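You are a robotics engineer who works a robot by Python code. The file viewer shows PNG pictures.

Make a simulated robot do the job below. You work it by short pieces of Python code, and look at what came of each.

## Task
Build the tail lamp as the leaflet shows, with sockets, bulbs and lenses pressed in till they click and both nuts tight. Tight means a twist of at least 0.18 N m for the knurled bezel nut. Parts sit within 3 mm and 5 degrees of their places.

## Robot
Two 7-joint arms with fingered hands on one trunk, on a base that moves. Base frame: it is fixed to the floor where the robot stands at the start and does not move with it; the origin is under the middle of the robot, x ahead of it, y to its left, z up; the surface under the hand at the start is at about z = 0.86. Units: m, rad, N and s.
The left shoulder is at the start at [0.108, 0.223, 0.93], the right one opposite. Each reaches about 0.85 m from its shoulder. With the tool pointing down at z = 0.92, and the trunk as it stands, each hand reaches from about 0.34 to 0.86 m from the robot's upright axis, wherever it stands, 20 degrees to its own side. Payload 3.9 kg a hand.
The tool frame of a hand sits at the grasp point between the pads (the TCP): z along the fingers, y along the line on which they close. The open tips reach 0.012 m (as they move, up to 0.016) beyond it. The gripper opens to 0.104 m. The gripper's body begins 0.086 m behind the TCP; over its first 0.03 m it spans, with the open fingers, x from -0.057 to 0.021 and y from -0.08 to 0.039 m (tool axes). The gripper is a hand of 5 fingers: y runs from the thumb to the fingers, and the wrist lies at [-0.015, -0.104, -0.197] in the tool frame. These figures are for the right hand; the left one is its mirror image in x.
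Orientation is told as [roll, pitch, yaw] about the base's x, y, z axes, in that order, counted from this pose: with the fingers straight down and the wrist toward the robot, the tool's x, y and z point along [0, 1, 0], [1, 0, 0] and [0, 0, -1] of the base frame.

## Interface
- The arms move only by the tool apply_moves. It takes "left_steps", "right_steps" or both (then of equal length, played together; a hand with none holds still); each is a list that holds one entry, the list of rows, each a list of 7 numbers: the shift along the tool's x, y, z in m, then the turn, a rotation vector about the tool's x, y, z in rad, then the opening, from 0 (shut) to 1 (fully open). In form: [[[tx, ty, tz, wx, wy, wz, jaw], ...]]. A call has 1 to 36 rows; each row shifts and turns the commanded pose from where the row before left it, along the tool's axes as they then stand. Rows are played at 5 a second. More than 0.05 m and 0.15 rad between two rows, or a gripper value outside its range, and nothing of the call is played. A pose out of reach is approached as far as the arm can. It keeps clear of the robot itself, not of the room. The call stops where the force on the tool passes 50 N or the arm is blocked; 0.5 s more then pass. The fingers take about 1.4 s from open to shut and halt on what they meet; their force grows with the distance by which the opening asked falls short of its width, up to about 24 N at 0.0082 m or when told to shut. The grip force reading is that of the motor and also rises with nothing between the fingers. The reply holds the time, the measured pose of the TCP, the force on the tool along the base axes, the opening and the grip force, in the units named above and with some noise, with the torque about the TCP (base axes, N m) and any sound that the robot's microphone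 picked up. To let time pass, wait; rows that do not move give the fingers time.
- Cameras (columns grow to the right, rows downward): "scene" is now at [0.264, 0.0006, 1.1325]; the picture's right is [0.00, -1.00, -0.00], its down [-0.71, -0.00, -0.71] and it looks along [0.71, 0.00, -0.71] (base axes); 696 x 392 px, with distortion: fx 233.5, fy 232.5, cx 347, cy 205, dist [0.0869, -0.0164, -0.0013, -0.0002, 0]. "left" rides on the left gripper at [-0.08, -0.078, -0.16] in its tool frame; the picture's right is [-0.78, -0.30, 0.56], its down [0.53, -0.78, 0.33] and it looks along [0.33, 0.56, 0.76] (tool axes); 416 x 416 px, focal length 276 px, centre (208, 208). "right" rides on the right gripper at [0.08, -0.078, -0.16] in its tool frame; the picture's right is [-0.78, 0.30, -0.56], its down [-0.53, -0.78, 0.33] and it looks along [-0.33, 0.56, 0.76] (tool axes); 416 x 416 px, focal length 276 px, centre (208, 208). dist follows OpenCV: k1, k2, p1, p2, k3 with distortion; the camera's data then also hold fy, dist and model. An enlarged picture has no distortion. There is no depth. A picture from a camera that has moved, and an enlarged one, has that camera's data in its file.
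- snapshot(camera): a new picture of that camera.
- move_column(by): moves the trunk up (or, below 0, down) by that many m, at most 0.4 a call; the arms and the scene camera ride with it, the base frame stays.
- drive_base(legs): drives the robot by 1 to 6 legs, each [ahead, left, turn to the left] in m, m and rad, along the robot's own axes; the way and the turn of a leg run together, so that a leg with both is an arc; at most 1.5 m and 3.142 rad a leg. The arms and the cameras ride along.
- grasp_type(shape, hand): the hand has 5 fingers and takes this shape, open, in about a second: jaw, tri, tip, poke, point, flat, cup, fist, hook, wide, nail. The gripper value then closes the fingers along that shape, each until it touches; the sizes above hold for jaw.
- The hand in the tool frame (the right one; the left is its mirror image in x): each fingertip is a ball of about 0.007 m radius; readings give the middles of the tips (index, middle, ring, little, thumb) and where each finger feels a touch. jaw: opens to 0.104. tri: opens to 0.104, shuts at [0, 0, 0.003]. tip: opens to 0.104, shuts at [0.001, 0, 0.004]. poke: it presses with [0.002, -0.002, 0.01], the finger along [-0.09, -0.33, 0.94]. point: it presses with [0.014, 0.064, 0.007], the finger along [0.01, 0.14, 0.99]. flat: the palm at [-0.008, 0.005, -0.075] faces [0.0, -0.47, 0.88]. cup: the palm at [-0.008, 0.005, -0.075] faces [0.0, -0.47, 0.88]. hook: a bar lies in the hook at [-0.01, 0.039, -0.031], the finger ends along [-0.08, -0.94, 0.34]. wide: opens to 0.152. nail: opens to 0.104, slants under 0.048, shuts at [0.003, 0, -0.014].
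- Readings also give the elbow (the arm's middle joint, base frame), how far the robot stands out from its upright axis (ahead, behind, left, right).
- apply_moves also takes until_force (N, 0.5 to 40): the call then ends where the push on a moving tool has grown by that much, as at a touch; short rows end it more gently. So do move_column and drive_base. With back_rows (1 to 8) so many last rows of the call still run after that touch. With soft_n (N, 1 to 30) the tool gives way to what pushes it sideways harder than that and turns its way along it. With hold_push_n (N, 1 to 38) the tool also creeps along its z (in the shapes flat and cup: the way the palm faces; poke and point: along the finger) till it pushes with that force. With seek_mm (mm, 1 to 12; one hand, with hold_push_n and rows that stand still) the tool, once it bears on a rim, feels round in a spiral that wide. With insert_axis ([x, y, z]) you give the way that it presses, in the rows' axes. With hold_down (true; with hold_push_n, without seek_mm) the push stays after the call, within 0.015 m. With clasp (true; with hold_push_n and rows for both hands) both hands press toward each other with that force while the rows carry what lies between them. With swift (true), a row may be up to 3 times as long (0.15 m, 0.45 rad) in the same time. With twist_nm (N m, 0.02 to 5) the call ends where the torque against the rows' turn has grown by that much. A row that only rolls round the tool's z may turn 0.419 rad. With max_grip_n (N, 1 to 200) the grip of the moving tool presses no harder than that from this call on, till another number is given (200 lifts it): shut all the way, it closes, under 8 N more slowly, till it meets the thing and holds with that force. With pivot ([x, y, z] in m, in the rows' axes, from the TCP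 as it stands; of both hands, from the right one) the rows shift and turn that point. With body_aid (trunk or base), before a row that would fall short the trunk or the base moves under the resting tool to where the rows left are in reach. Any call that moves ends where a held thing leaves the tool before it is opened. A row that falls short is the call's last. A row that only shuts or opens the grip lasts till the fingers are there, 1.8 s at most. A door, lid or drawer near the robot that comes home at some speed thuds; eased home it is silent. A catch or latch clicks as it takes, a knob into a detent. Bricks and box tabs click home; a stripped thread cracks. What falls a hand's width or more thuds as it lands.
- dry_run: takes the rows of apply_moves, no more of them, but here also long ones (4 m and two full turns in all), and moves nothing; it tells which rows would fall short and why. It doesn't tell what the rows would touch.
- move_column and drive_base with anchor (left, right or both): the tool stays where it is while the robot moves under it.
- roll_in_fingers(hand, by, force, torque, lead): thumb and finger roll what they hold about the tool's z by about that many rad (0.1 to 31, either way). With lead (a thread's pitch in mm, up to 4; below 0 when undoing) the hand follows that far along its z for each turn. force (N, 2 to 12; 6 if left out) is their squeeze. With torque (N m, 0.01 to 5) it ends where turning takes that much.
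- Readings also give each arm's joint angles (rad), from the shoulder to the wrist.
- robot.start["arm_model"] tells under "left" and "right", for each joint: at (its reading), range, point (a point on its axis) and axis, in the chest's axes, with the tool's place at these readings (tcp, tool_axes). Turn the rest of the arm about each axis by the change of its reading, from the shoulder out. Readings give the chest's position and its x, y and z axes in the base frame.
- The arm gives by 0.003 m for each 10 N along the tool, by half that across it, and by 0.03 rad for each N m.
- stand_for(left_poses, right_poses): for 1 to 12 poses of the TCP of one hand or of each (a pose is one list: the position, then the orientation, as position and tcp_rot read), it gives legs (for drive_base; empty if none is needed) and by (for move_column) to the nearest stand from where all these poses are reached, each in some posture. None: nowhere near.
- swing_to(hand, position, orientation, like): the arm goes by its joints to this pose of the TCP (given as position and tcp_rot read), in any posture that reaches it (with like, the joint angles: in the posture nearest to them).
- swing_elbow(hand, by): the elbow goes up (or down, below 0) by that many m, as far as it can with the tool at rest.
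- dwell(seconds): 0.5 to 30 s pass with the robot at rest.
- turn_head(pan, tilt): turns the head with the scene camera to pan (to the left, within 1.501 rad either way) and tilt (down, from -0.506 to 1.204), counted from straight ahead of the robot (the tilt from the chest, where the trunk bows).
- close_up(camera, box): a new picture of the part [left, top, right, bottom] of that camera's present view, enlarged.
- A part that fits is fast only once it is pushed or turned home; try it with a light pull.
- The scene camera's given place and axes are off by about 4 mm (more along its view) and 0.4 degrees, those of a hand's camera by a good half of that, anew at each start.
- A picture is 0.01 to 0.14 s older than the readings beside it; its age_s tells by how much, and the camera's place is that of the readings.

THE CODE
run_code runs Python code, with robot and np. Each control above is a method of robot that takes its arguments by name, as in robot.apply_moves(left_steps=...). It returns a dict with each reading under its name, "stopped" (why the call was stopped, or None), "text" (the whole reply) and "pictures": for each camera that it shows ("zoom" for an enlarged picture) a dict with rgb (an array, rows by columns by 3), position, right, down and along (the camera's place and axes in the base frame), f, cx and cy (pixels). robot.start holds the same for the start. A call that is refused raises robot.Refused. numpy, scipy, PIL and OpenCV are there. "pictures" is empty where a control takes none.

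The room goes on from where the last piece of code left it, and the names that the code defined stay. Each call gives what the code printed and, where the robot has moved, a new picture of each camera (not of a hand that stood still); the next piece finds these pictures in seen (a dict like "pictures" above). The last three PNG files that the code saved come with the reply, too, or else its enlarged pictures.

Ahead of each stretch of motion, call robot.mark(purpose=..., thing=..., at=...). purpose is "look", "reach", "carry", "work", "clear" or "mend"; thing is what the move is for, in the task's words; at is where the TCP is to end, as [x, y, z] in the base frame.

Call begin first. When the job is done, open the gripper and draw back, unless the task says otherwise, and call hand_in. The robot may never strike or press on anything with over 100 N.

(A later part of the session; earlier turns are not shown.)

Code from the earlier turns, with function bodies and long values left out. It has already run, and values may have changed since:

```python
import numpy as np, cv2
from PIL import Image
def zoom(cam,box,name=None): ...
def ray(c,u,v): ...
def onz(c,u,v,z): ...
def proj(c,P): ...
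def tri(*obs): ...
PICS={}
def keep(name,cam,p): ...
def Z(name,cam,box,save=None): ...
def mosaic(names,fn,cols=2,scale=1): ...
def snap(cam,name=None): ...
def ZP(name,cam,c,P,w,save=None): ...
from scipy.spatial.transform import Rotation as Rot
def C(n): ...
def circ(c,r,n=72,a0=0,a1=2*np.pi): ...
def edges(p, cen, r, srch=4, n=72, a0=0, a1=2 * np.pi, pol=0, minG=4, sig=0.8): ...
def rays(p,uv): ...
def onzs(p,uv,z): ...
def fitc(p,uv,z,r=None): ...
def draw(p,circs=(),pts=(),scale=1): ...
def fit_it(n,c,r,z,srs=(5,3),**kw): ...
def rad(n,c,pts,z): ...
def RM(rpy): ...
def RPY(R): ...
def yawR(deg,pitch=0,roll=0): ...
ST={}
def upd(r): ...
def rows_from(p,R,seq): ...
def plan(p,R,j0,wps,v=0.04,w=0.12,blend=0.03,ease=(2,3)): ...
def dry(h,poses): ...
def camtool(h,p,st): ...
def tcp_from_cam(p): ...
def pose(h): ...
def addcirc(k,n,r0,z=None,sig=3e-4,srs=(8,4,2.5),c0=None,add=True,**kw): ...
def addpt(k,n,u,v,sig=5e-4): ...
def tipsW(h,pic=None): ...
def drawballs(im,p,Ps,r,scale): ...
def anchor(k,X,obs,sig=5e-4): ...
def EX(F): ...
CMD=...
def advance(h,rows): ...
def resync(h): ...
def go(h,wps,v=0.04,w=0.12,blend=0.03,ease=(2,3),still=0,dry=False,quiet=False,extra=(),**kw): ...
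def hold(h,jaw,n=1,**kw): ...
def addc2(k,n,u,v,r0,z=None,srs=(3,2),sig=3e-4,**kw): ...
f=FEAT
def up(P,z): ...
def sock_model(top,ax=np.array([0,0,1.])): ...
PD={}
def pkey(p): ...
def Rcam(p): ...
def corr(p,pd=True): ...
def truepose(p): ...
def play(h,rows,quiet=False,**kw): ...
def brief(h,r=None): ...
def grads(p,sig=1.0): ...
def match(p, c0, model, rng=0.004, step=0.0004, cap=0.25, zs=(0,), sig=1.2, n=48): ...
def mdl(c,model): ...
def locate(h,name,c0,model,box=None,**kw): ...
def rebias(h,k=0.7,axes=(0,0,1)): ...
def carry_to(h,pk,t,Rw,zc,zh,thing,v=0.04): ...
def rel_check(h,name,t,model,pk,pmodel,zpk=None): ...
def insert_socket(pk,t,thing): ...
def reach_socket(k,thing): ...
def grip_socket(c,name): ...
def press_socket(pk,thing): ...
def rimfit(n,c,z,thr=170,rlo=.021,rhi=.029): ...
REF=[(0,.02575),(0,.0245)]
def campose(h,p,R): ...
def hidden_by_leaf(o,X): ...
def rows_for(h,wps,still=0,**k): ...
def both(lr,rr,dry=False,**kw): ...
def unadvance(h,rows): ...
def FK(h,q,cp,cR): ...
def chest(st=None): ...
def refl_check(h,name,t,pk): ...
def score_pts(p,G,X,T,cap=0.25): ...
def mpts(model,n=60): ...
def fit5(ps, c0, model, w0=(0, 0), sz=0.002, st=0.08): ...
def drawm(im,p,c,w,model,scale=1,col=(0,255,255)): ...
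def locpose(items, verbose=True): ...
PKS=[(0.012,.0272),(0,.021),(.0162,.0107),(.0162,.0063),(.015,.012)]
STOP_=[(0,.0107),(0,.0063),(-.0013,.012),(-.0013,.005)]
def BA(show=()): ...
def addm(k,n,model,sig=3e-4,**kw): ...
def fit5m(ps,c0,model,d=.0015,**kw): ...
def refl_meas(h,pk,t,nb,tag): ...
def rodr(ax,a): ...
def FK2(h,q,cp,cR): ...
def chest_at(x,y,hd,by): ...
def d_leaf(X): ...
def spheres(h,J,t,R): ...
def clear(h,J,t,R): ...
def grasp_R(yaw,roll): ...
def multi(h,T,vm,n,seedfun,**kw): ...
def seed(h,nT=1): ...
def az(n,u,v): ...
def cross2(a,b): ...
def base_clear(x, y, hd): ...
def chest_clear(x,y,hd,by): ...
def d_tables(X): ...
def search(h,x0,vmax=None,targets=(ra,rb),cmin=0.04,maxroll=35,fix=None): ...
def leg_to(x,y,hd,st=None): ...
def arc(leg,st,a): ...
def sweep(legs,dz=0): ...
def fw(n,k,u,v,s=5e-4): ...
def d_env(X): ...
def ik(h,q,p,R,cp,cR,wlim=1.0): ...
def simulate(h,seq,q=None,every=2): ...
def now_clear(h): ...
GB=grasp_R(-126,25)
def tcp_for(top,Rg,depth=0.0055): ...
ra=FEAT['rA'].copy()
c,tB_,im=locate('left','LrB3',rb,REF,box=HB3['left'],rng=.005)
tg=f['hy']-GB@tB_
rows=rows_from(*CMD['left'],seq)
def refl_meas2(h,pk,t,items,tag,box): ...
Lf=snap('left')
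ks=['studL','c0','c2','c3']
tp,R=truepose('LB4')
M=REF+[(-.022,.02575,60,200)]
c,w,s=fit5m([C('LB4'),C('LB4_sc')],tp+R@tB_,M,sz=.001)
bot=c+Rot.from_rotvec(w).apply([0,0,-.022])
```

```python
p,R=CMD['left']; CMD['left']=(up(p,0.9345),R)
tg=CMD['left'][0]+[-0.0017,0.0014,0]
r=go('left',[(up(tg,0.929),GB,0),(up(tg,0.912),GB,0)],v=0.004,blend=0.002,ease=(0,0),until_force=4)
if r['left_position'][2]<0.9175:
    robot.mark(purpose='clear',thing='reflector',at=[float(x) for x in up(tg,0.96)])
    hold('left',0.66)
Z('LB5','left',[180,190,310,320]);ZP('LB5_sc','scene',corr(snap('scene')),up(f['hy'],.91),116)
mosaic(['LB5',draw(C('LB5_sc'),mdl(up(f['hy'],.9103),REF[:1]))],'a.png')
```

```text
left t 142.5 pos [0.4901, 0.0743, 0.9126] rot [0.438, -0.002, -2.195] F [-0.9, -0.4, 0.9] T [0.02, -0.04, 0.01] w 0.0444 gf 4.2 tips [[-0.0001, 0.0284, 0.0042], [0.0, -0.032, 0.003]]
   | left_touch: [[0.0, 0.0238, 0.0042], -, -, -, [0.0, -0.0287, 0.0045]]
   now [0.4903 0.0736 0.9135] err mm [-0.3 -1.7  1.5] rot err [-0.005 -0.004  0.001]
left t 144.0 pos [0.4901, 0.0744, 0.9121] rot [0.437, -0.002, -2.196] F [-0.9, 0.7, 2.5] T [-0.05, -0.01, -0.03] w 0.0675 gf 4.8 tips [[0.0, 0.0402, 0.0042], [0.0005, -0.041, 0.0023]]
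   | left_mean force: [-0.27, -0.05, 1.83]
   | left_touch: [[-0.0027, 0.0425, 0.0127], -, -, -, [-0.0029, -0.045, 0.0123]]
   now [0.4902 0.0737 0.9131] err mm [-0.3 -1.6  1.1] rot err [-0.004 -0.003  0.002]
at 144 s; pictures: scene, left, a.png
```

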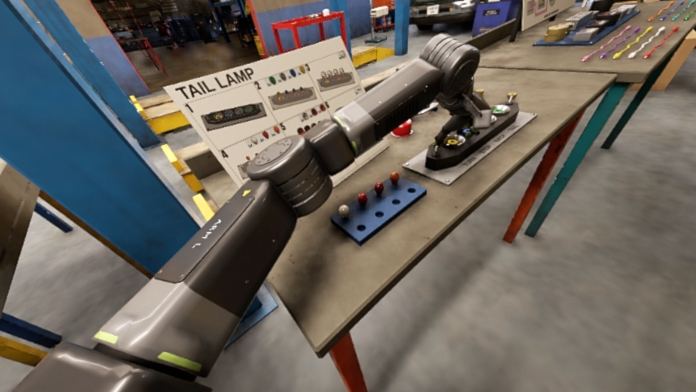

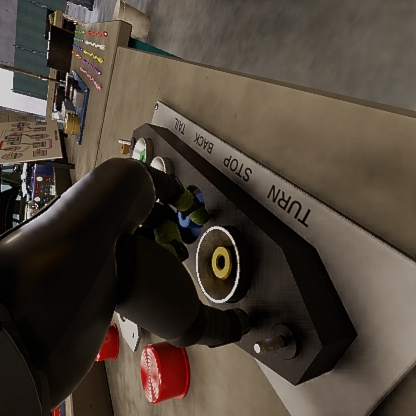

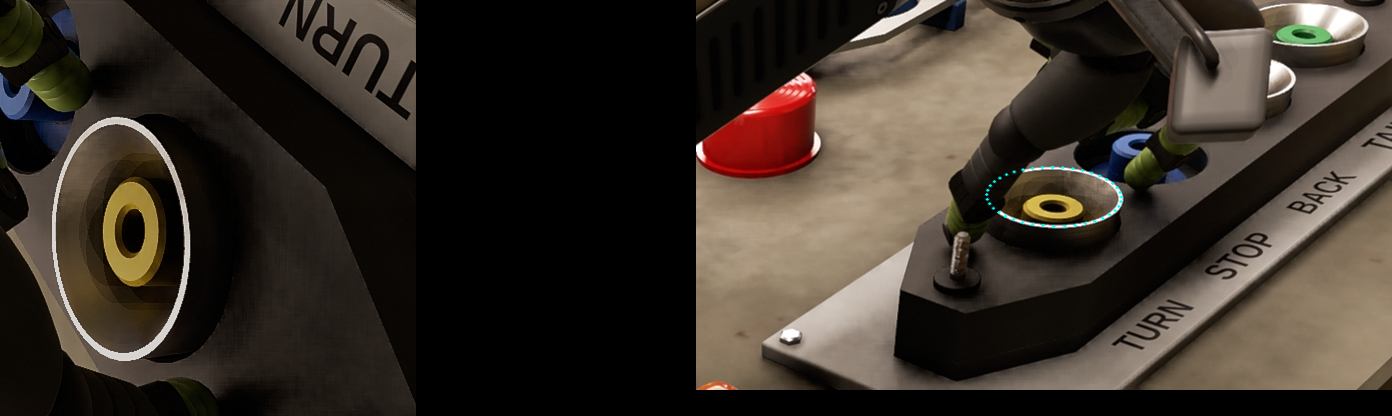

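```python
cp,cR=chest(); print(cp)
for yw,ro in ((-142,40),(-142,45),(-135,40),(-135,45),(-138,48),(-148,45),(-142,50),(-130,40)):
    Rg=grasp_R(yw,ro); o=[]
    for z in(0.880,0.905):
        T=up(tcp_for(ra,Rg),z); qq=ik('left',np.array([1.75,1.1,-1,.9,1.65,-1.2,-1.5]),T,Rg,cp,cR); J,t,Rt,_=FK2('left',qq,cp,cR); a,b,c=clear('left',J,t,Rt)
        o+=[f'err {np.linalg.norm(t-T):.3f} q4 {qq[3]:.2f} elbz {J[3][2]:.2f} cam {a[7:10].min():.3f} hand {a[:7].min():.3f} arm {a[10:].min():.3f} tips {c.min():.3f} tab {b[:10].min():.3f}|']
    print(yw,ro,*o)
```

```text
[0.3019 0.7939 1.0013]
-142 40 err 0.000 q4 0.70 elbz 0.98 cam 0.022 hand 0.036 arm 0.023 tips 0.031 tab 0.033| err 0.000 q4 0.67 elbz 0.99 cam 0.028 hand 0.036 arm 0.014 tips 0.031 tab 0.058|
-142 45 err 0.000 q4 0.85 elbz 0.96 cam 0.015 hand 0.038 arm 0.034 tips 0.031 tab 0.031| err 0.000 q4 0.83 elbz 0.98 cam 0.021 hand 0.038 arm 0.025 tips 0.031 tab 0.056|
-135 40 err 0.000 q4 0.84 elbz 0.97 cam 0.002 hand 0.043 arm 0.022 tips 0.035 tab 0.033| err 0.000 q4 0.81 elbz 0.98 cam 0.008 hand 0.044 arm 0.012 tips 0.035 tab 0.058|
-135 45 err 0.000 q4 0.96 elbz 0.97 cam -0.007 hand 0.045 arm 0.025 tips 0.035 tab 0.031| err 0.000 q4 0.94 elbz 0.97 cam 0.000 hand 0.046 arm 0.016 tips 0.035 tab 0.056|
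-138 48 err 0.000 q4 0.98 elbz 0.96 cam -0.002 hand 0.043 arm 0.032 tips 0.033 tab 0.029| err 0.000 q4 0.97 elbz 0.97 cam 0.005 hand 0.044 arm 0.023 tips 0.033 tab 0.054|
-148 45 err 0.000 q4 0.71 elbz 0.97 cam 0.034 hand 0.032 arm 0.035 tips 0.028 tab 0.031| err 0.000 q4 0.69 elbz 0.98 cam 0.041 hand 0.032 arm 0.027 tips 0.028 tab 0.056|
-142 50 err 0.000 q4 0.96 elbz 0.96 cam 0.009 hand 0.040 arm 0.039 tips 0.031 tab 0.029| err 0.000 q4 0.94 elbz 0.97 cam 0.016 hand 0.040 arm 0.031 tips 0.031 tab 0.054|
-130 40 err 0.000 q4 0.91 elbz 0.97 cam -0.010 hand 0.049 arm 0.016 tips 0.038 tab 0.033| err 0.000 q4 0.89 elbz 0.98 cam -0.004 hand 0.049 arm 0.006 tips 0.038 tab 0.058|
at 144 s; pictures: none, as the robot has not moved
```

```python
GA=grasp_R(-147,44); tA=tcp_for(ra,GA)
p0=CMD['left'][0]
wps=[(up(p0,0.945),GB,.66),([.487,.16,.985],GB,.66),([.49,.36,1.05],grasp_R(-115,22),.66),([.76,.58,1.06],grasp_R(-120,12),.66),([.95,.55,1.0],grasp_R(-130,20),.66),([.985,.42,0.945],grasp_R(-136,30),.66),([.975,.31,.915],grasp_R(-144,40),.66),(up(tA,0.906),GA,.66)]
seq=plan(*CMD['left'],.66,wps,v=0.042,blend=[0.025,0.07,0.09,0.07,0.07,0.05,0.05],ease=(2,4))
simulate('left',seq,every=2); rows=rows_from(*CMD['left'],seq); print(len(rows),robot.dry_run(left_steps=[rows[:36]])['text'])
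```

```text
0 [0.491 0.076 0.926] err 0.0 q [ 1.9  0.2 -1.3  0.8  1.1 -1.1 -0.3] elb [0.61 0.47 1.03] env 0.108 17 tips 0.155 tab 0.084 0.091
2 [0.488 0.125 0.969] err 0.0 q [ 2.   0.3 -1.3  1.1  1.1 -1.3 -0.1] elb [0.65 0.49 1.04] env 0.08 17 tips 0.182 tab 0.126 0.103
4 [0.488 0.203 0.999] err 0.0 q [ 2.   0.5 -1.2  1.4  1.2 -1.5  0.1] elb [0.69 0.51 1.06] env 0.052 17 tips 0.207 tab 0.157 0.115
6 [0.489 0.282 1.025] err 0.0 q [ 2.1  0.6 -1.2  1.7  1.2 -1.6  0.3] elb [0.72 0.53 1.07] env 0.046 17 tips 0.229 tab 0.183 0.13
8 [0.51  0.359 1.045] err 0.0 q [ 2.1  0.7 -1.1  1.9  1.4 -1.8  0.5] elb [0.75 0.56 1.08] env 0.05 17 tips 0.232 tab 0.203 0.146
10 [0.564 0.421 1.053] err 0.0 q [ 2.1  0.9 -1.   2.1  1.5 -1.8  0.4] elb [0.8  0.62 1.07] env 0.08 17 tips 0.194 tab 0.212 0.157
12 [0.629 0.473 1.055] err 0.0 q [ 2.1  1.2 -0.9  2.1  1.7 -1.8  0.3] elb [0.84 0.69 1.05] env 0.142 14 tips 0.145 tab 0.215 0.157
14 [0.693 0.526 1.058] err 0.0 q [ 2.1  1.4 -0.8  2.1  1.9 -1.8  0.1] elb [0.85 0.77 1.02] env 0.113 6 tips 0.117 tab 0.219 0.106
16 [0.764 0.567 1.054] err 0.0 q [ 2.1  1.6 -0.8  1.9  2.  -1.8 -0.2] elb [0.85 0.84 1.  ] env 0.074 6 tips 0.076 tab 0.216 0.045
18 [0.844 0.567 1.033] err 0.0 q [ 2.1  1.7 -0.9  1.8  1.9 -1.8 -0.6] elb [0.85 0.87 0.99] env 0.044 2 tips 0.048 tab 0.196 0.019
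20 [0.921 0.549 1.007] err 0.0 q [ 2.   1.7 -1.   1.5  1.9 -1.7 -1. ] elb [0.85 0.86 1.  ] env 0.049 3 tips 0.086 tab 0.169 0.022
22 [0.966 0.49  0.975] err 0.0 q [ 2.   1.6 -1.1  1.3  1.9 -1.5 -1.2] elb [0.85 0.83 1.  ] env 0.069 3 tips 0.102 tab 0.135 0.045
24 [0.981 0.414 0.945] err 0.0 q [ 1.9  1.5 -1.2  1.2  1.9 -1.3 -1.4] elb [0.86 0.79 1.  ] env 0.065 2 tips 0.059 tab 0.101 0.081
26 [0.977 0.334 0.922] err 0.0 q [ 1.8  1.4 -1.2  1.1  1.9 -1.2 -1.6] elb [0.85 0.74 1.  ] env 0.046 4 tips 0.038 tab 0.076 0.125
28 [0.963 0.262 0.911] err 0.0 q [ 1.8  1.2 -1.2  0.9  2.  -1.1 -1.7] elb [0.84 0.68 1.  ] env 0.035 4 tips 0.03 tab 0.062 0.127
30 [0.954 0.222 0.907] err 0.0 q [ 1.8  1.  -1.2  0.7  2.  -1.1 -1.8] elb [0.82 0.64 1.  ] env 0.029 13 tips 0.029 tab 0.058 0.112
31 [0.952 0.213 0.906] err 0.0 q [ 1.8  1.  -1.2  0.7  2.  -1.1 -1.8] elb [0.82 0.63 1.  ] env 0.025 14 tips 0.029 tab 0.057 0.11
32 every row is in reach
left fingertips at the last pose, as now bent (base frame): [[0.921, 0.189, 0.901], [0.941, 0.238, 0.945], [0.946, 0.236, 0.963], [0.949, 0.233, 0.975], [0.988, 0.233, 0.902]]
at 144 s; pictures: scene
```

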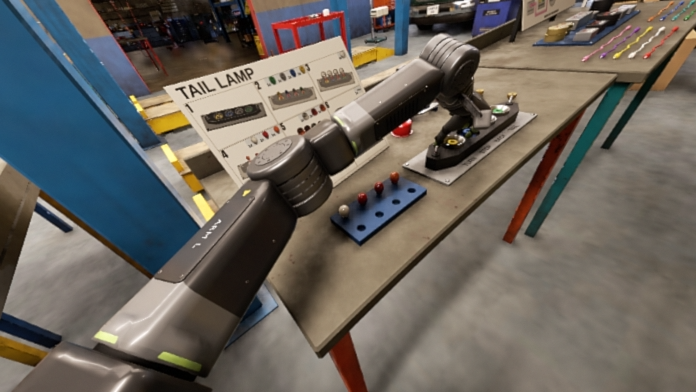

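```python
robot.mark(purpose='reach',thing='last reflector behind the leaflet',at=[float(x) for x in tA])
r=play('left',rows[:26]); now_clear('left')
if not r['stopped']:
    rebias('left',0.7,(1,1,1))
    seq2=plan(*CMD['left'],.66,[([.972,.30,.914],grasp_R(-144,41),.66),(up(tA,0.906),GA,.66)],v=0.03,blend=0.04,ease=(1,3))
    simulate('left',seq2,every=1)
```

```text
left t 145.0 pos [0.4916, 0.0727, 0.9199] rot [0.435, -0.003, -2.194] F [-0.1, -1.2, -1.0] T [-0.01, -0.02, 0.03] w 0.0702 gf 0.1 tips [[0.0004, 0.0412, 0.0041], [0.0003, -0.0423, 0.0023]]
   | stopped in row 3 (left hand): the held thing left the tool; the commanded pose is now the measured one
   now [0.4922 0.074  0.9205] err mm [0.6 1.3 0.6] rot err [-0.001 -0.005 -0.001]
q [1.915, 0.194, -1.297, 0.805, 1.155, -1.127, -0.269] elb [0.612 0.469 1.029] env 0.104 17 tips 0.154 tab 0.081 0.091
at 145 s; pictures: scene, left
```

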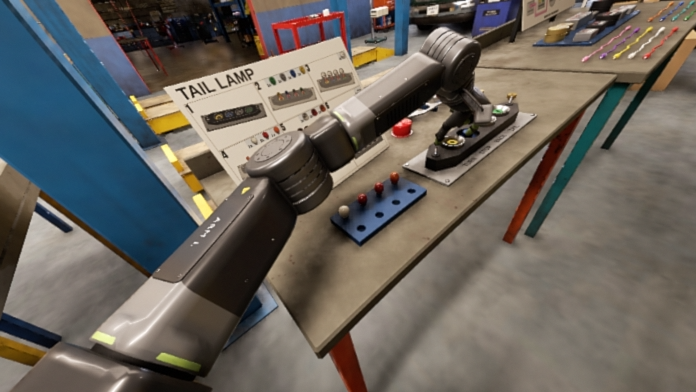

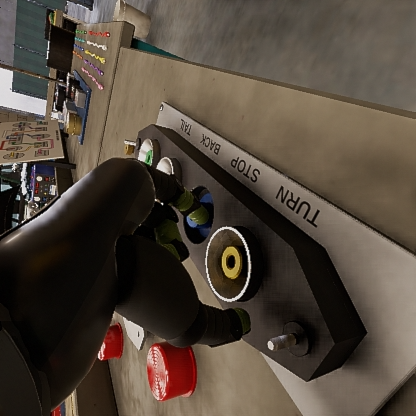

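```python
wps[0]=(up(CMD['left'][0],0.945),GB,.66)
seq=plan(*CMD['left'],.66,wps,v=0.042,blend=[0.02,0.07,0.09,0.07,0.07,0.05,0.05],ease=(2,4))
rows=rows_from(*CMD['left'],seq)
r=play('left',rows[:26]); now_clear('left')
if not r['stopped']:
    rebias('left',0.7,(1,1,1))
    seq2=plan(*CMD['left'],.66,[([.972,.30,.914],grasp_R(-144,41),.66),(up(tA,0.906),GA,.66)],v=0.03,blend=0.04,ease=(1,3))
    simulate('left',seq2,every=1)
```

```text
left t 151.3 pos [0.9786, 0.3769, 0.9319] rot [0.597, -0.001, -2.437] F [0.0, 0.7, -0.1] T [-0.01, -0.01, -0.01] w 0.0705 gf 0.0 tips [[0.0004, 0.0412, 0.0041], [0.0003, -0.0423, 0.0023]]
   now [0.9777 0.3768 0.9329] err mm [-3.1  3.   0.5] rot err [-0.    -0.005 -0.003]
q [1.805, 1.452, -1.169, 1.18, 1.92, -1.236, -1.492] elb [0.858 0.774 1.003] env 0.054 3 tips 0.051 tab 0.09 0.094
rebias [-1.8  2.1  0. ]
0 [0.978 0.362 0.929] err 0.0 q [ 1.8  1.4 -1.2  1.1  1.9 -1.2 -1.5] elb [0.86 0.76 1.  ] env 0.056 3 tips 0.045 tab 0.083 0.105
1 [0.975 0.335 0.923] err 0.0 q [ 1.8  1.4 -1.2  1.1  1.9 -1.2 -1.6] elb [0.85 0.74 1.  ] env 0.048 4 tips 0.04 tab 0.076 0.121
2 [0.972 0.308 0.917] err 0.0 q [ 1.8  1.3 -1.2  1.   1.9 -1.1 -1.6] elb [0.85 0.72 1.  ] env 0.042 4 tips 0.035 tab 0.07 0.138
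3 [0.967 0.281 0.913] err 0.0 q [ 1.8  1.2 -1.2  1.   1.9 -1.1 -1.7] elb [0.85 0.7  1.  ] env 0.038 4 tips 0.032 tab 0.065 0.132
4 [0.961 0.254 0.91 ] err 0.0 q [ 1.8  1.1 -1.2  0.9  1.9 -1.1 -1.7] elb [0.84 0.67 1.  ] env 0.035 4 tips 0.03 tab 0.061 0.124
5 [0.956 0.234 0.908] err 0.0 q [ 1.8  1.1 -1.2  0.8  1.9 -1.1 -1.8] elb [0.83 0.65 1.  ] env 0.034 4 tips 0.03 tab 0.059 0.116
6 [0.953 0.22  0.907] err 0.0 q [ 1.8  1.  -1.2  0.7  1.9 -1.1 -1.8] elb [0.82 0.64 1.  ] env 0.029 13 tips 0.029 tab 0.058 0.112
7 [0.952 0.213 0.906] err 0.0 q [ 1.8  1.  -1.2  0.7  1.9 -1.1 -1.8] elb [0.82 0.63 1.  ] env 0.025 14 tips 0.029 tab 0.057 0.11
at 151 s; pictures: scene, left
```

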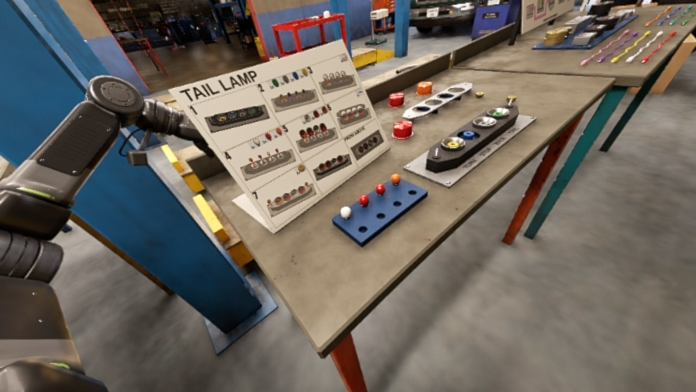

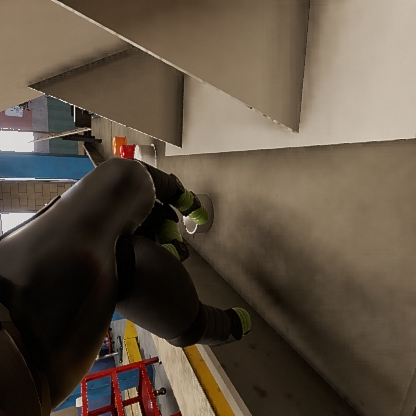

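```python
r=play('left',rows_from(*CMD['left'],seq2)+[[0,0,0,0,0,0,.66]]); now_clear('left')
c,t,im=locate('left','LrA1',ra,REF,box=[160,175,320,335],rng=.005,zs=np.arange(-.003,.0031,.0005)); Image.fromarray(im).save('a.png')
```

```text
left t 153.3 pos [0.9532, 0.2123, 0.9063] rot [0.768, 0.0, -2.567] F [-0.4, -0.9, 0.3] T [0.02, 0.01, 0.01] w 0.0705 gf 0.1 tips [[0.0004, 0.0412, 0.0041], [0.0003, -0.0423, 0.0023]]
   now [0.9536 0.2123 0.9074] err mm [ 2.  -1.1  1.4] rot err [-0.001 -0.004 -0.001]
q [1.822, 1.012, -1.223, 0.695, 1.963, -1.079, -1.841] elb [0.82  0.633 1.   ] env 0.028 13 tips 0.027 tab 0.061 0.113
LrA1 found [0.9537 0.2116 0.8826] score 0.9 vs guess [ 0.3 -0.1  0.5] in tool [-16.8   0.4  18.2]
at 153 s; pictures: scene, left, a.png
```

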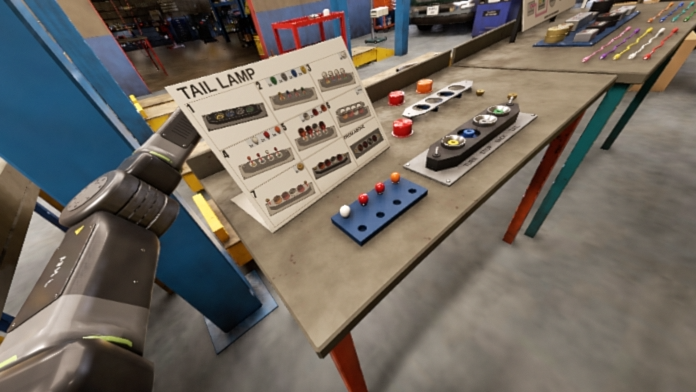

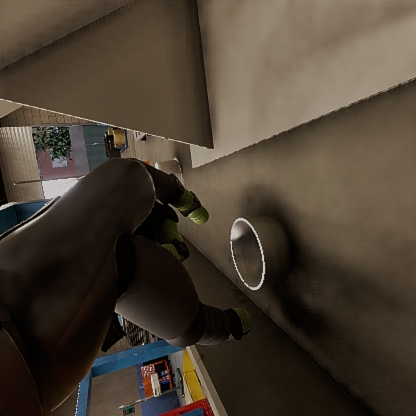

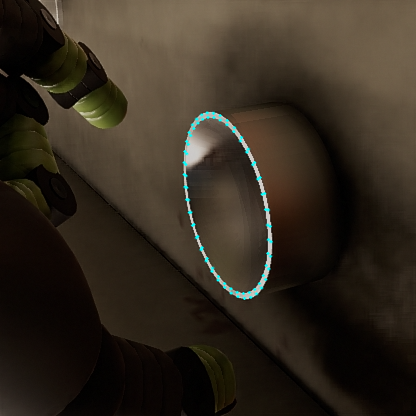

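```python
rebias('left',0.8,(1,1,1)); tA=tcp_for((ra+c)/2,GA,0.006)
r=go('left',[(tA,GA,0.60)],v=0.012,ease=(1,2),still=1,extra=[[0,0,0,0,0,0,0]],max_grip_n=5); now_clear('left')
c,tA_,im=locate('left','LrA2',ra,REF,box=[160,175,320,335],rng=.005,zs=np.arange(-.003,.0031,.0005)); Image.fromarray(im).save('a.png'); print('wanted',GA.T@(ra-tA)*1000)
```

```text
rebias [ 1.5 -0.9  0.7]
left t 156.1 pos [0.9514, 0.2138, 0.8789] rot [0.768, 0.002, -2.567] F [0.7, -0.4, -0.1] T [0.01, -0.01, 0.0] w 0.0461 gf 4.7 tips [[0.0, 0.0288, 0.0045], [-0.0001, -0.0331, 0.0027]]
   | left_mean force: [0.12, -0.04, 0.11]
   | left_touch: [[-0.0012, 0.0246, 0.0032], -, -, -, [0.0011, -0.0272, 0.0039]]
   now [0.9524 0.2136 0.8781] err mm [ 0.6  0.2 -0.8] rot err [-0.001 -0.004  0.   ]
q [1.744, 1.033, -1.201, 0.737, 1.983, -1.026, -1.855] elb [0.823 0.639 0.987] env 0.032 4 tips 0.028 tab 0.033 0.095
LrA2 found [0.9542 0.2109 0.8806] score 0.86 vs guess [ 0.8 -0.8 -1.5] in tool [ 4.1 -0.   0.5]
wanted [ 3.8913 -0.3847 -0.7357]
at 156 s; pictures: scene, left, a.png
```

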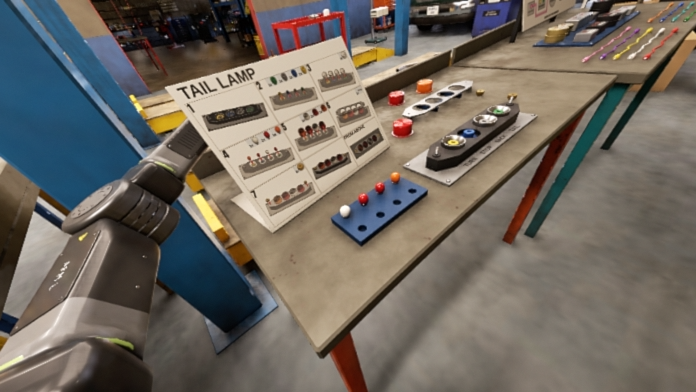

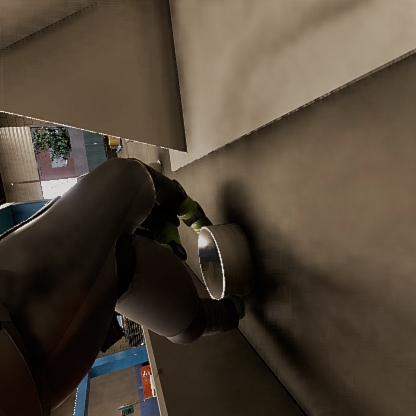

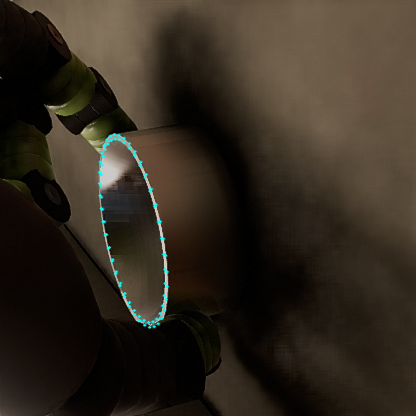

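```python
wps=[(up(CMD['left'][0],0.903)+[0.003,0.012,0],GA,0),([.975,.31,.918],grasp_R(-144,40),0),([.985,.42,0.945],grasp_R(-136,30),0),([.95,.55,1.0],grasp_R(-130,20),0),([.76,.58,1.06],grasp_R(-120,12),0),([.58,.42,1.05],grasp_R(-120,30),0)]
seq=plan(*CMD['left'],0,wps,v=0.04,blend=[0.02,0.05,0.05,0.07,0.07],ease=(3,3))
qe=simulate('left',seq,every=2); rows=rows_from(*CMD['left'],seq); print(len(rows),robot.dry_run(left_steps=[rows[:36]])['text'])
def chest_for(x,y,hd):
    st0=ST['robot x, y, heading']; cp,cR=chest(); Rz=rodr([0,0,1],hd-st0[2]); return np.array([x,y,0])+Rz@(cp-[st0[0],st0[1],0]),Rz@cR
def head_gap(h,J,t,R,cp,cR):
    X,r_=spheres(h,J,t,R); hc=cp+cR@np.array([0.09,0,0.2]); return (np.linalg.norm(X[:17]-hc,axis=1)-r_[:17]).min()
print('scene cam in chest',chest()[1].T@(snap('scene')['position']-chest()[0]))
cp,cR=chest_for(0.02,0,0)
for yw in(-14,-35,-55,-75):
    Rg=grasp_R(yw,44); T=up(f['hb'],.93); qq=ik('left',np.array([2.2,.4,-1.3,1.9,1.4,-1.6,1.2]),T,Rg,cp,cR); J,t,Rt,_=FK2('left',qq,cp,cR); a,b,c_=clear('left',J,t,Rt)
    print(yw,np.linalg.norm(t-T).round(3),qq.round(2),'elb',J[3].round(2),'wrist',J[5].round(2),'head',head_gap('left',J,t,Rt,cp,cR).round(3),'env',a.min().round(3))
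```

```text
0 [0.953 0.218 0.888] err 0.0 q [ 1.8  1.  -1.2  0.7  2.  -1.  -1.8] elb [0.82 0.64 0.99] env 0.032 4 tips 0.028 tab 0.039 0.1
2 [0.963 0.259 0.909] err 0.0 q [ 1.8  1.2 -1.2  0.9  2.  -1.1 -1.7] elb [0.84 0.68 1.  ] env 0.035 4 tips 0.03 tab 0.061 0.126
4 [0.977 0.335 0.924] err 0.0 q [ 1.8  1.4 -1.2  1.1  1.9 -1.2 -1.6] elb [0.86 0.74 1.  ] env 0.047 4 tips 0.038 tab 0.078 0.123
6 [0.981 0.411 0.944] err 0.0 q [ 1.9  1.5 -1.2  1.2  1.9 -1.3 -1.4] elb [0.86 0.79 1.  ] env 0.065 2 tips 0.058 tab 0.1 0.081
8 [0.968 0.484 0.972] err 0.0 q [ 1.9  1.6 -1.1  1.3  1.9 -1.5 -1.2] elb [0.86 0.83 1.  ] env 0.071 3 tips 0.099 tab 0.132 0.046
10 [0.929 0.543 1.003] err 0.0 q [ 2.   1.7 -1.   1.5  1.9 -1.7 -1. ] elb [0.85 0.86 1.  ] env 0.051 3 tips 0.093 tab 0.165 0.024
12 [0.859 0.564 1.029] err 0.0 q [ 2.   1.8 -0.9  1.7  1.9 -1.7 -0.7] elb [0.85 0.87 1.  ] env 0.04 2 tips 0.05 tab 0.191 0.017
14 [0.783 0.57  1.05 ] err 0.0 q [ 2.1  1.7 -0.8  1.9  2.  -1.8 -0.3] elb [0.85 0.85 1.  ] env 0.067 6 tips 0.066 tab 0.213 0.034
16 [0.713 0.538 1.057] err 0.0 q [ 2.1  1.5 -0.8  2.1  1.9 -1.8 -0. ] elb [0.86 0.79 1.02] env 0.103 6 tips 0.106 tab 0.219 0.085
18 [0.654 0.486 1.054] err 0.0 q [ 2.1  1.3 -0.9  2.2  1.7 -1.8  0.2] elb [0.85 0.72 1.04] env 0.146 4 tips 0.124 tab 0.212 0.153
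20 [0.602 0.44  1.051] err 0.0 q [ 2.1  1.  -1.   2.2  1.5 -1.8  0.3] elb [0.82 0.65 1.06] env 0.109 17 tips 0.16 tab 0.208 0.156
22 [0.58 0.42 1.05] err 0.0 q [ 2.1  0.9 -1.   2.2  1.4 -1.8  0.3] elb [0.81 0.62 1.07] env 0.085 17 tips 0.177 tab 0.206 0.156
23 every row is in reach
left fingertips at the last pose, as now bent (base frame): [[0.568, 0.394, 1.047], [0.566, 0.433, 1.1], [0.576, 0.43, 1.114], [0.583, 0.428, 1.125], [0.598, 0.448, 1.047]]
scene cam in chest [0.1016 0.0431 0.238 ]
-14 0.0 [ 2.33 -0.02 -1.71  1.86  1.31 -1.94  1.22] elb [0.39 0.2  1.15] wrist [ 0.35 -0.09  1.08] head 0.118 env 0.184
-35 0.0 [ 2.31  0.13 -1.65  2.08  1.14 -1.78  1.02] elb [0.39 0.25 1.15] wrist [ 0.32 -0.04  1.08] head 0.099 env 0.203
-55 0.0 [ 2.27  0.32 -1.61  2.25  1.02 -1.55  0.77] elb [0.39 0.31 1.13] wrist [0.31 0.02 1.08] head 0.09 env 0.22
-75 0.0 [ 2.18  0.52 -1.55  2.33  0.98 -1.26  0.42] elb [0.38 0.37 1.1 ] wrist [0.33 0.07 1.08] head 0.116 env 0.224
at 156 s; pictures: scene
```

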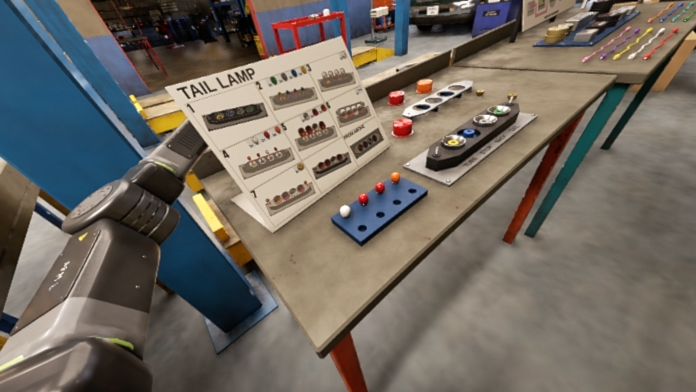

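```python
robot.mark(purpose='carry',thing='last reflector',at=[float(x) for x in up(f['hb'],0.912)])
r=play('left',rows); now_clear('left')
leg=leg_to(0.02,0,0); print(leg); sweep([leg])
```

```text
left t 161.8 pos [0.5811, 0.419, 1.0497] rot [0.519, -0.001, -2.095] F [0.5, -0.3, -1.0] T [0.0, -0.02, 0.05] w 0.0456 gf 4.8 tips [[0.0, 0.0288, 0.0045], [-0.0001, -0.0331, 0.0027]]
   | left_touch: [[-0.0008, 0.0247, 0.0024], -, -, -, [0.0019, -0.0273, 0.0045]]
   now [0.5815 0.4195 1.0494] err mm [ 1.5 -0.5 -0.6] rot err [ 0.002  0.001 -0.001]
q [2.138, 0.946, -1.016, 2.168, 1.442, -1.803, 0.319] elb [0.807 0.631 1.07 ] env 0.091 17 tips 0.176 tab 0.207 0.156
[0.37940327142716196, -0.8875260766700986, 1.442]
[ 0.3   0.84 -1.44] legs 0.059 rear [0.24 1.29] l [0.58, 0.42, 1.05] 0.091 0.156 r [0.05, 0.25, 1.05] 0.625 0.382
[ 0.2   0.77 -1.26] legs 0.084 rear [0.06 1.2 ] l [0.55, 0.41, 1.05] 0.13 0.145 r [0.06, 0.14, 1.05] 0.615 0.351
[ 0.11  0.68 -1.08] legs 0.119 rear [-0.1   1.08] l [0.53, 0.39, 1.05] 0.172 0.13 r [0.1, 0.04, 1.05] 0.582 0.305
[ 0.05  0.58 -0.9 ] legs 0.163 rear [-0.23  0.94] l [0.51, 0.37, 1.05] 0.214 0.13 r [0.14, -0.05, 1.05] 0.549 0.256
[-0.    0.47 -0.72] legs 0.213 rear [-0.34  0.77] l [0.49, 0.35, 1.05] 0.251 0.138 r [0.21, -0.14, 1.05] 0.517 0.221
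[-0.03  0.35 -0.54] legs 0.265 rear [-0.41  0.59] l [0.48, 0.32, 1.05] 0.253 0.151 r [0.29, -0.21, 1.05] 0.487 0.215
[-0.03  0.23 -0.36] legs 0.319 rear [-0.45  0.39] l [0.47, 0.29, 1.05] 0.251 0.165 r [0.38, -0.26, 1.05] 0.457 0.212
[-0.02  0.11 -0.18] legs 0.371 rear [-0.46  0.2 ] l [0.47, 0.26, 1.05] 0.245 0.185 r [0.48, -0.3, 1.05] 0.368 0.145
[0.02 0.   0.  ] legs 0.28 rear [-0.43  0.  ] l [0.47, 0.23, 1.05] 0.236 0.201 r [0.58, -0.32, 1.05] 0.271 0.11
at 162 s; pictures: scene, left
```

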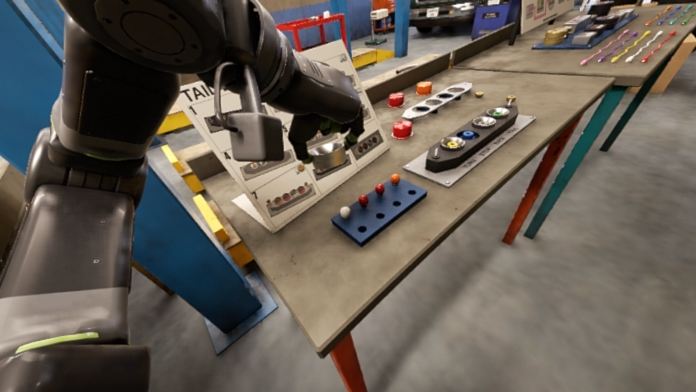

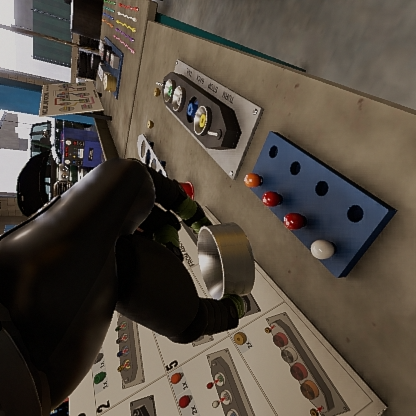

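```python
r=upd(robot.drive_base(legs=[leg_to(0.015,0,0)])); print(r['stopped'],r.get('cut short'),r['robot x, y, heading'],r['left_position'],r['left_tcp_rot'],r['left_grip_width'])
upd(robot.turn_head(pan=0.2,tilt=0.62))
for h in('left','right'): CMD[h]=(np.array(ST[h+'_position']),RM(ST[h+'_tcp_rot']))
GA2=grasp_R(-35,44); tg=f['hb']-GA2@tA_
seq=plan(*CMD['left'],0,[(up(tg,0.975)+[0,0.02,0],GA2,0),(up(tg,0.932),GA2,0)],v=0.035,blend=0.04,ease=(2,4))
simulate('left',seq,every=3); rows=rows_from(*CMD['left'],seq); print(robot.dry_run(left_steps=[rows])['text'])
```

```text
None leg 1 [0.0234, 0.0045, -0.014] [0.4749, 0.226, 1.0497] [0.522, -0.001, -0.66] 0.0456
0 [0.477 0.215 1.047] err 0.0 q [ 2.1  0.9 -1.   2.2  1.4 -1.8  0.3] elb [0.31 0.47 1.07] env 0.237 2 tips 0.226 tab 0.203 0.194
3 [0.476 0.134 1.017] err 0.0 q [ 2.2  0.6 -1.2  2.2  1.3 -1.9  0.6] elb [0.36 0.4  1.1 ] env 0.214 2 tips 0.202 tab 0.171 0.181
6 [0.475 0.044 0.981] err 0.0 q [ 2.2  0.3 -1.4  2.1  1.1 -1.9  0.8] elb [0.4  0.3  1.12] env 0.209 2 tips 0.188 tab 0.133 0.18
9 [0.475 0.006 0.938] err 0.0 q [ 2.2  0.2 -1.5  2.1  1.1 -1.9  1. ] elb [0.41 0.25 1.12] env 0.208 2 tips 0.183 tab 0.089 0.154
10 [0.475 0.003 0.932] err 0.0 q [ 2.2  0.1 -1.6  2.1  1.1 -1.9  1. ] elb [0.41 0.25 1.12] env 0.207 2 tips 0.182 tab 0.083 0.148
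every row is in reach
left fingertips at the last pose, as now bent (base frame): [[0.499, -0.011, 0.929], [0.452, -0.022, 0.979], [0.453, -0.015, 0.995], [0.455, -0.011, 1.006], [0.447, 0.024, 0.929]]
at 168 s; pictures: scene, right, left
```

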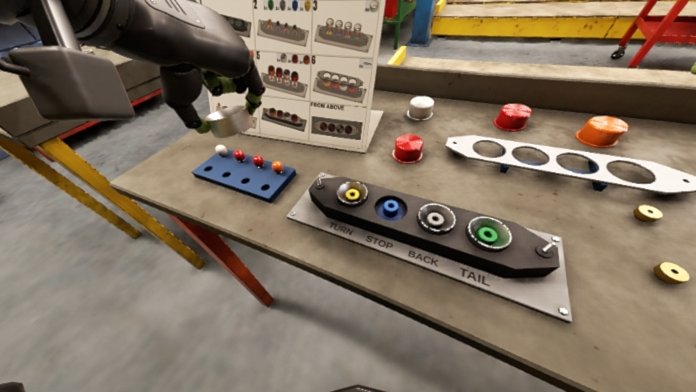

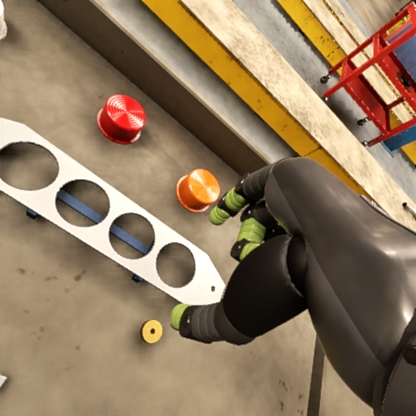

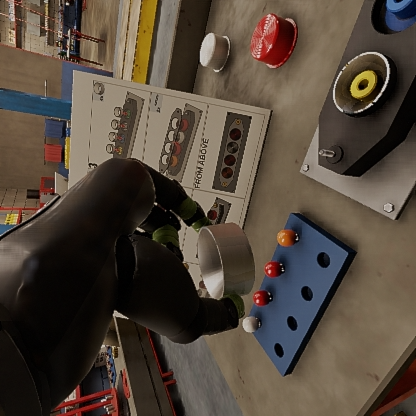

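```python
S7=snap('scene','S7f'); ZP('S7_bz1','scene',C('S7f'),[.68,-.17,.88],130);ZP('S7_bz2','scene',C('S7f'),[.62,-.39,.88],150)
Z('R4_bz2','right',[135,210,245,320]);Z('R4_n1','right',[117,296,187,366]);Z('R4_bz1','right',[0,110,130,240])
r=play('left',rows+[[0,0,0,0,0,0,0]]*2)
Z('LA4','left',[180,190,310,320]);ZP('LA4_sc','scene',corr(snap('scene')),up(f['hb'],.91),116)
Lf=snap('left','LA4f')
mosaic([draw(C('LA4'),mdl(f['hb'],PKS[:1])+mdl(up(f['hy'],.9103),REF[:1]),scale=1.5),draw(C('LA4_sc'),mdl(f['hb'],PKS[:1])+mdl(up(f['hy'],.9103),REF[:1])+mdl(up(f['hw'],.9103),REF[:1]))],'a.png')
```

```text
left t 170.8 pos [0.4722, 0.0028, 0.9311] rot [0.77, -0.006, -0.613] F [0.1, -0.1, -1.2] T [0.01, -0.01, 0.01] w 0.0456 gf 5.1 tips [[0.0, 0.0288, 0.0045], [0.0, -0.0316, 0.0018]]
   | left_mean force: [0.09, -0.52, -0.21]
   | left_touch: [[-0.0004, 0.0242, 0.0033], -, -, -, [0.0004, -0.0274, 0.0039]]
   now [0.473  0.0008 0.9324] err mm [-2.2 -2.4  0.4] rot err [ 0.003 -0.005 -0.004]
at 171 s; pictures: scene, left, a.png
```

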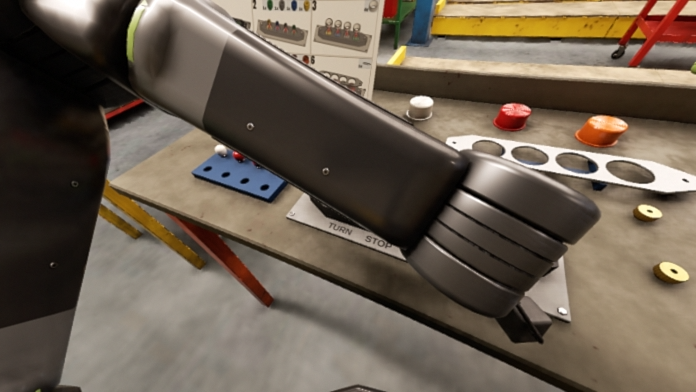

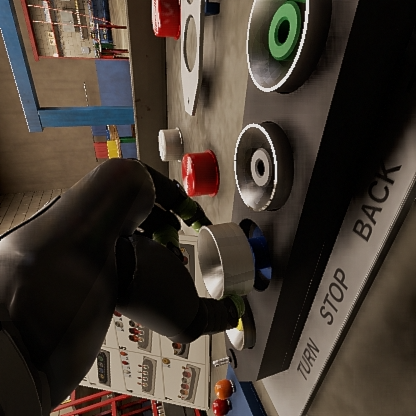

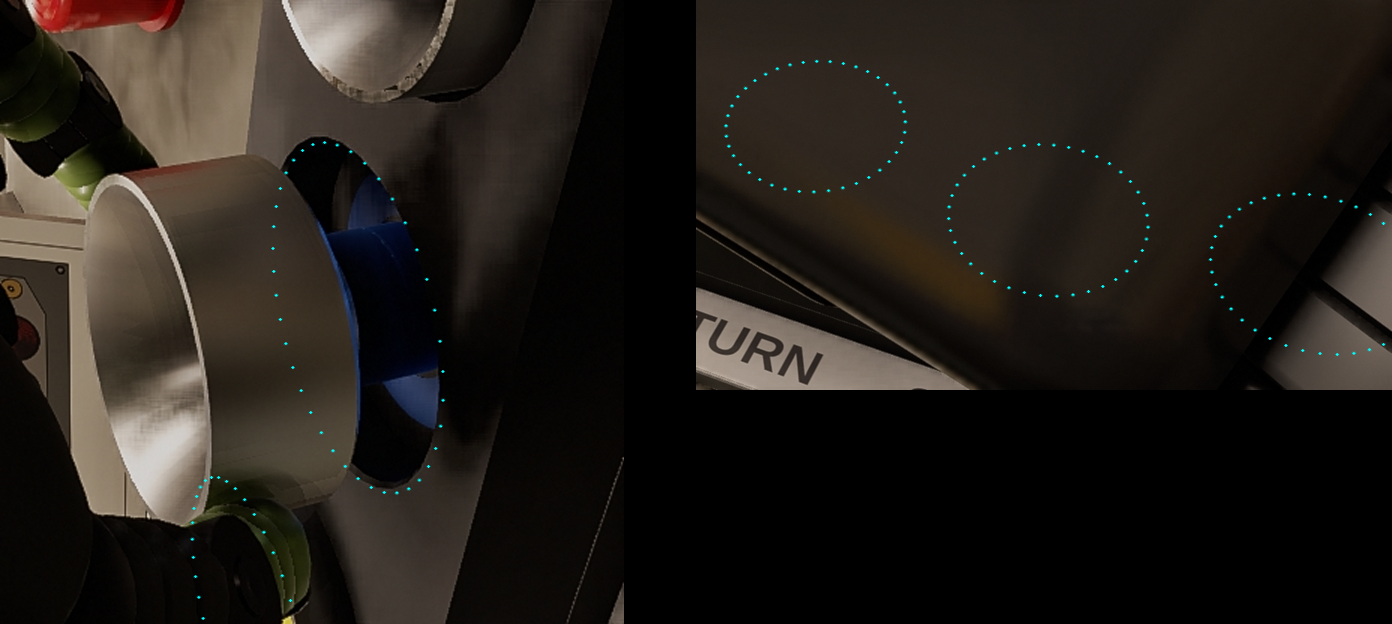

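```python
Z('LA4_w','left',[215,115,315,215]);Z('LA4_g','left',[235,0,335,100])
for n,k in(('LA4_w','tw'),('LA4_g','tg')):
    cc,s=match(C(n),f[k],STOP_[:2]+[(-.0013,.012)],rng=.004); print(k,(cc-f[k])*1000,s); addpt(k,n,*proj(C(n),cc)[0],3e-4)
cc,s=match(C('LA4'),f['hb'],[(0.012,.0272,90,330)],rng=.003); print((cc-f['hb'])*1000,s); addpt('hb','LA4',*proj(C('LA4'),cc)[0],3e-4)
BA(['hb']); print(PD[pkey(PICS['LA4'])]*1000)
tp,R=truepose('LA4'); M=REF+[(-.022,.02575,150,300)]
for sz in (.001,.005):
    c,w,s=fit5m([C('LA4')],tp+R@tA_,M,sz=sz,d=.002)
    bot=c+Rot.from_rotvec(w).apply([0,0,-.022])
    print(c,'tilt',np.degrees(w).round(1),round(s,2),'tool',R.T@(c-tp),'true tcp',tp,'bottom - pocket',bot-f['hb'],'cmd',CMD['left'][0])
mosaic([drawm(draw(C('LA4'),mdl(f['hb'],PKS[:1]),scale=2),C('LA4'),c,w,M,2,(255,0,255)),draw(C('LA4_w'),mdl(f['tw'],STOP_[:2])+mdl(up(f['hw'],.9103),REF[:1]))],'a.png')
```

```text
tw [ 2.1 -0.5  0. ] 0.7741040381820748
tg [ 3.7 -1.6  0. ] 0.42846370103972486
[ 1.2 -0.3  0. ] 0.7880406517065325
hb [0.4771 0.0059 0.8882] [0.3 0.2 0.5]
{'scene': array([ 2.9, -0.5, -2.1, -4.7, -7.9,  6.6]), 'left': array([ 0.1,  0.1,  0.6,  6.5, -1. ,  3.2]), 'right': array([-1.5, -0.1, -1.1,  1.2,  0.1, -1.1])}
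rms mm 0.35 worst [('trayB', 'L0_t', 1.1), ('c2', 'ZL_h', 1.0), ('tt2', 'Rr1a', 1.0), ('ty', 'S5_h', 0.9), ('studL', 'S5_h', 0.9)]
[-0.4905  0.6407 -0.568   1.6731 -0.311  -0.8975]
[0.4757 0.0047 0.9343] tilt [ 0.7 -1.3  0. ] 0.78 tool [0.0049 0.0007 0.0014] true tcp [0.4725 0.0014 0.9318] bottom - pocket [-0.0009 -0.0009  0.0241] cmd [0.4752 0.0032 0.932 ]
[0.4756 0.0047 0.9343] tilt [ 0.6 -1.3  0. ] 0.78 tool [0.0049 0.0006 0.0013] true tcp [0.4725 0.0014 0.9318] bottom - pocket [-0.001  -0.001   0.0241] cmd [0.4752 0.0032 0.932 ]
at 171 s; pictures: a.png
```

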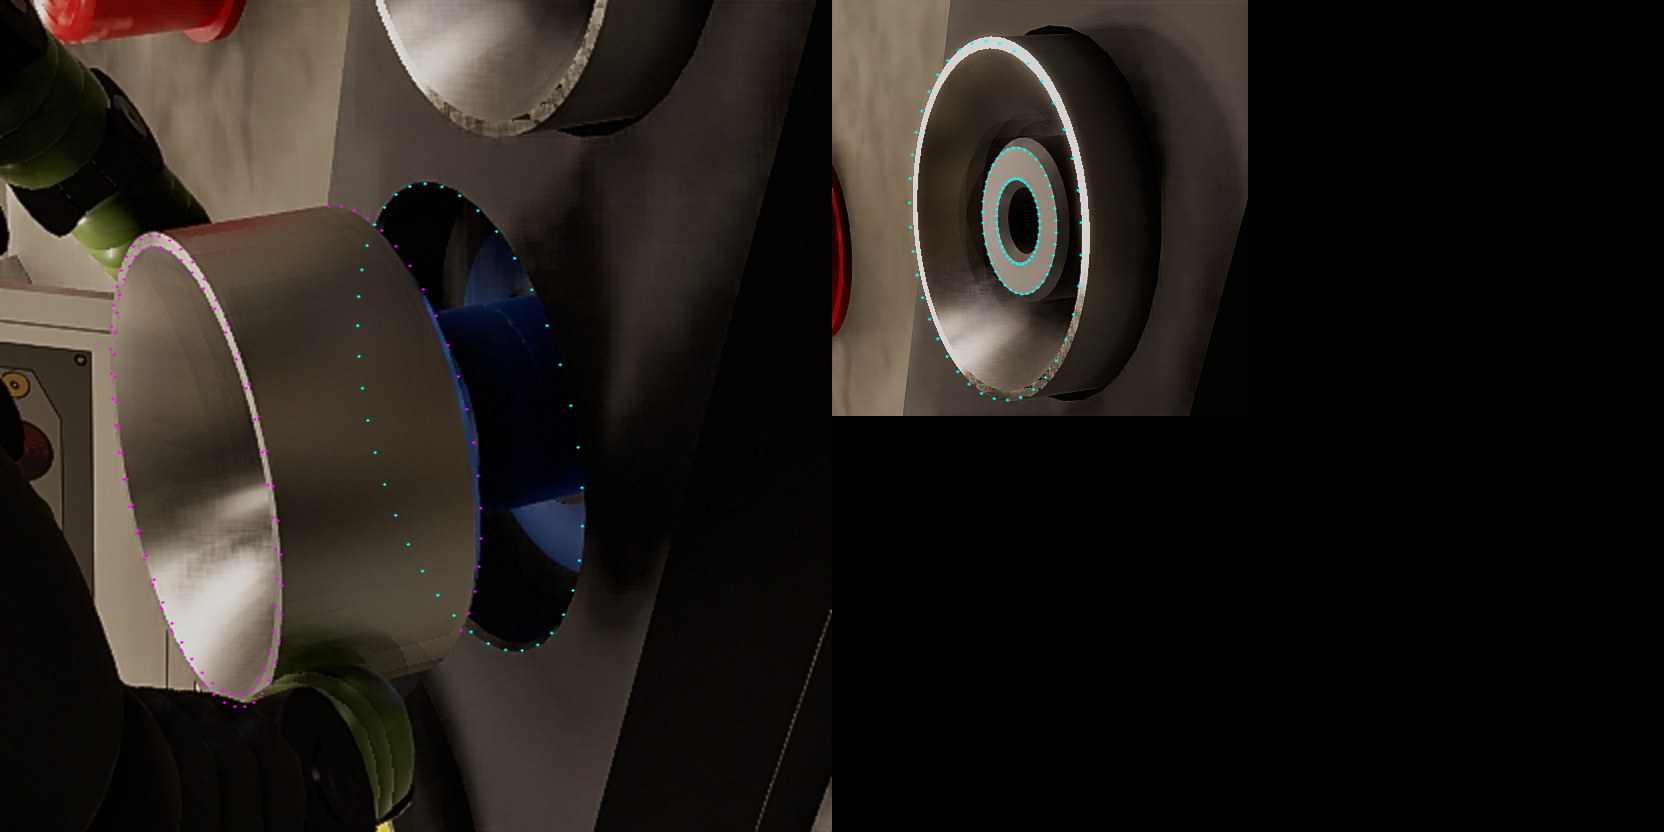

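```python
tg=CMD['left'][0]+[0.0011,0.0010,0]
r=go('left',[(up(tg,0.928),GA2,0),(up(tg,0.9135),GA2,0)],v=0.004,blend=0.002,ease=(0,0),until_force=4)
if r['left_position'][2]<0.9165:
    robot.mark(purpose='clear',thing='reflector',at=[float(x) for x in up(tg,0.96)])
    hold('left',0.66)
Z('LA5','left',[180,190,310,320])
Image.fromarray(draw(C('LA5'),mdl(up(f['hb'],.9103),REF[:1])+mdl(f['hb'],PKS[:1]),scale=2)).save('a.png')
```

```text
left t 172.2 pos [0.4738, 0.004, 0.9133] rot [0.771, -0.005, -0.615] F [0.5, -0.7, -0.1] T [0.0, 0.03, -0.05] w 0.0456 gf 4.6 tips [[0.0, 0.0288, 0.0045], [0.0, -0.0316, 0.0018]]
   | left_touch: [[-0.0007, 0.0249, 0.0037], -, -, -, [0.0011, -0.0252, 0.0028]]
   now [0.4751 0.0033 0.9131] err mm [-1.2 -0.9 -0.4] rot err [ 0.004 -0.006 -0.002]
left t 173.8 pos [0.4737, 0.004, 0.9132] rot [0.771, -0.004, -0.615] F [0.1, 0.1, 0.0] T [0.02, 0.02, 0.01] w 0.0698 gf 0.1 tips [[0.0003, 0.0404, 0.0043], [0.0007, -0.0425, 0.0034]]
   | left_mean force: [0.09, 0.17, 0.04]
   now [0.4751 0.0033 0.9131] err mm [-1.3 -0.9 -0.4] rot err [ 0.003 -0.005 -0.002]
at 174 s; pictures: scene, left, a.png
```

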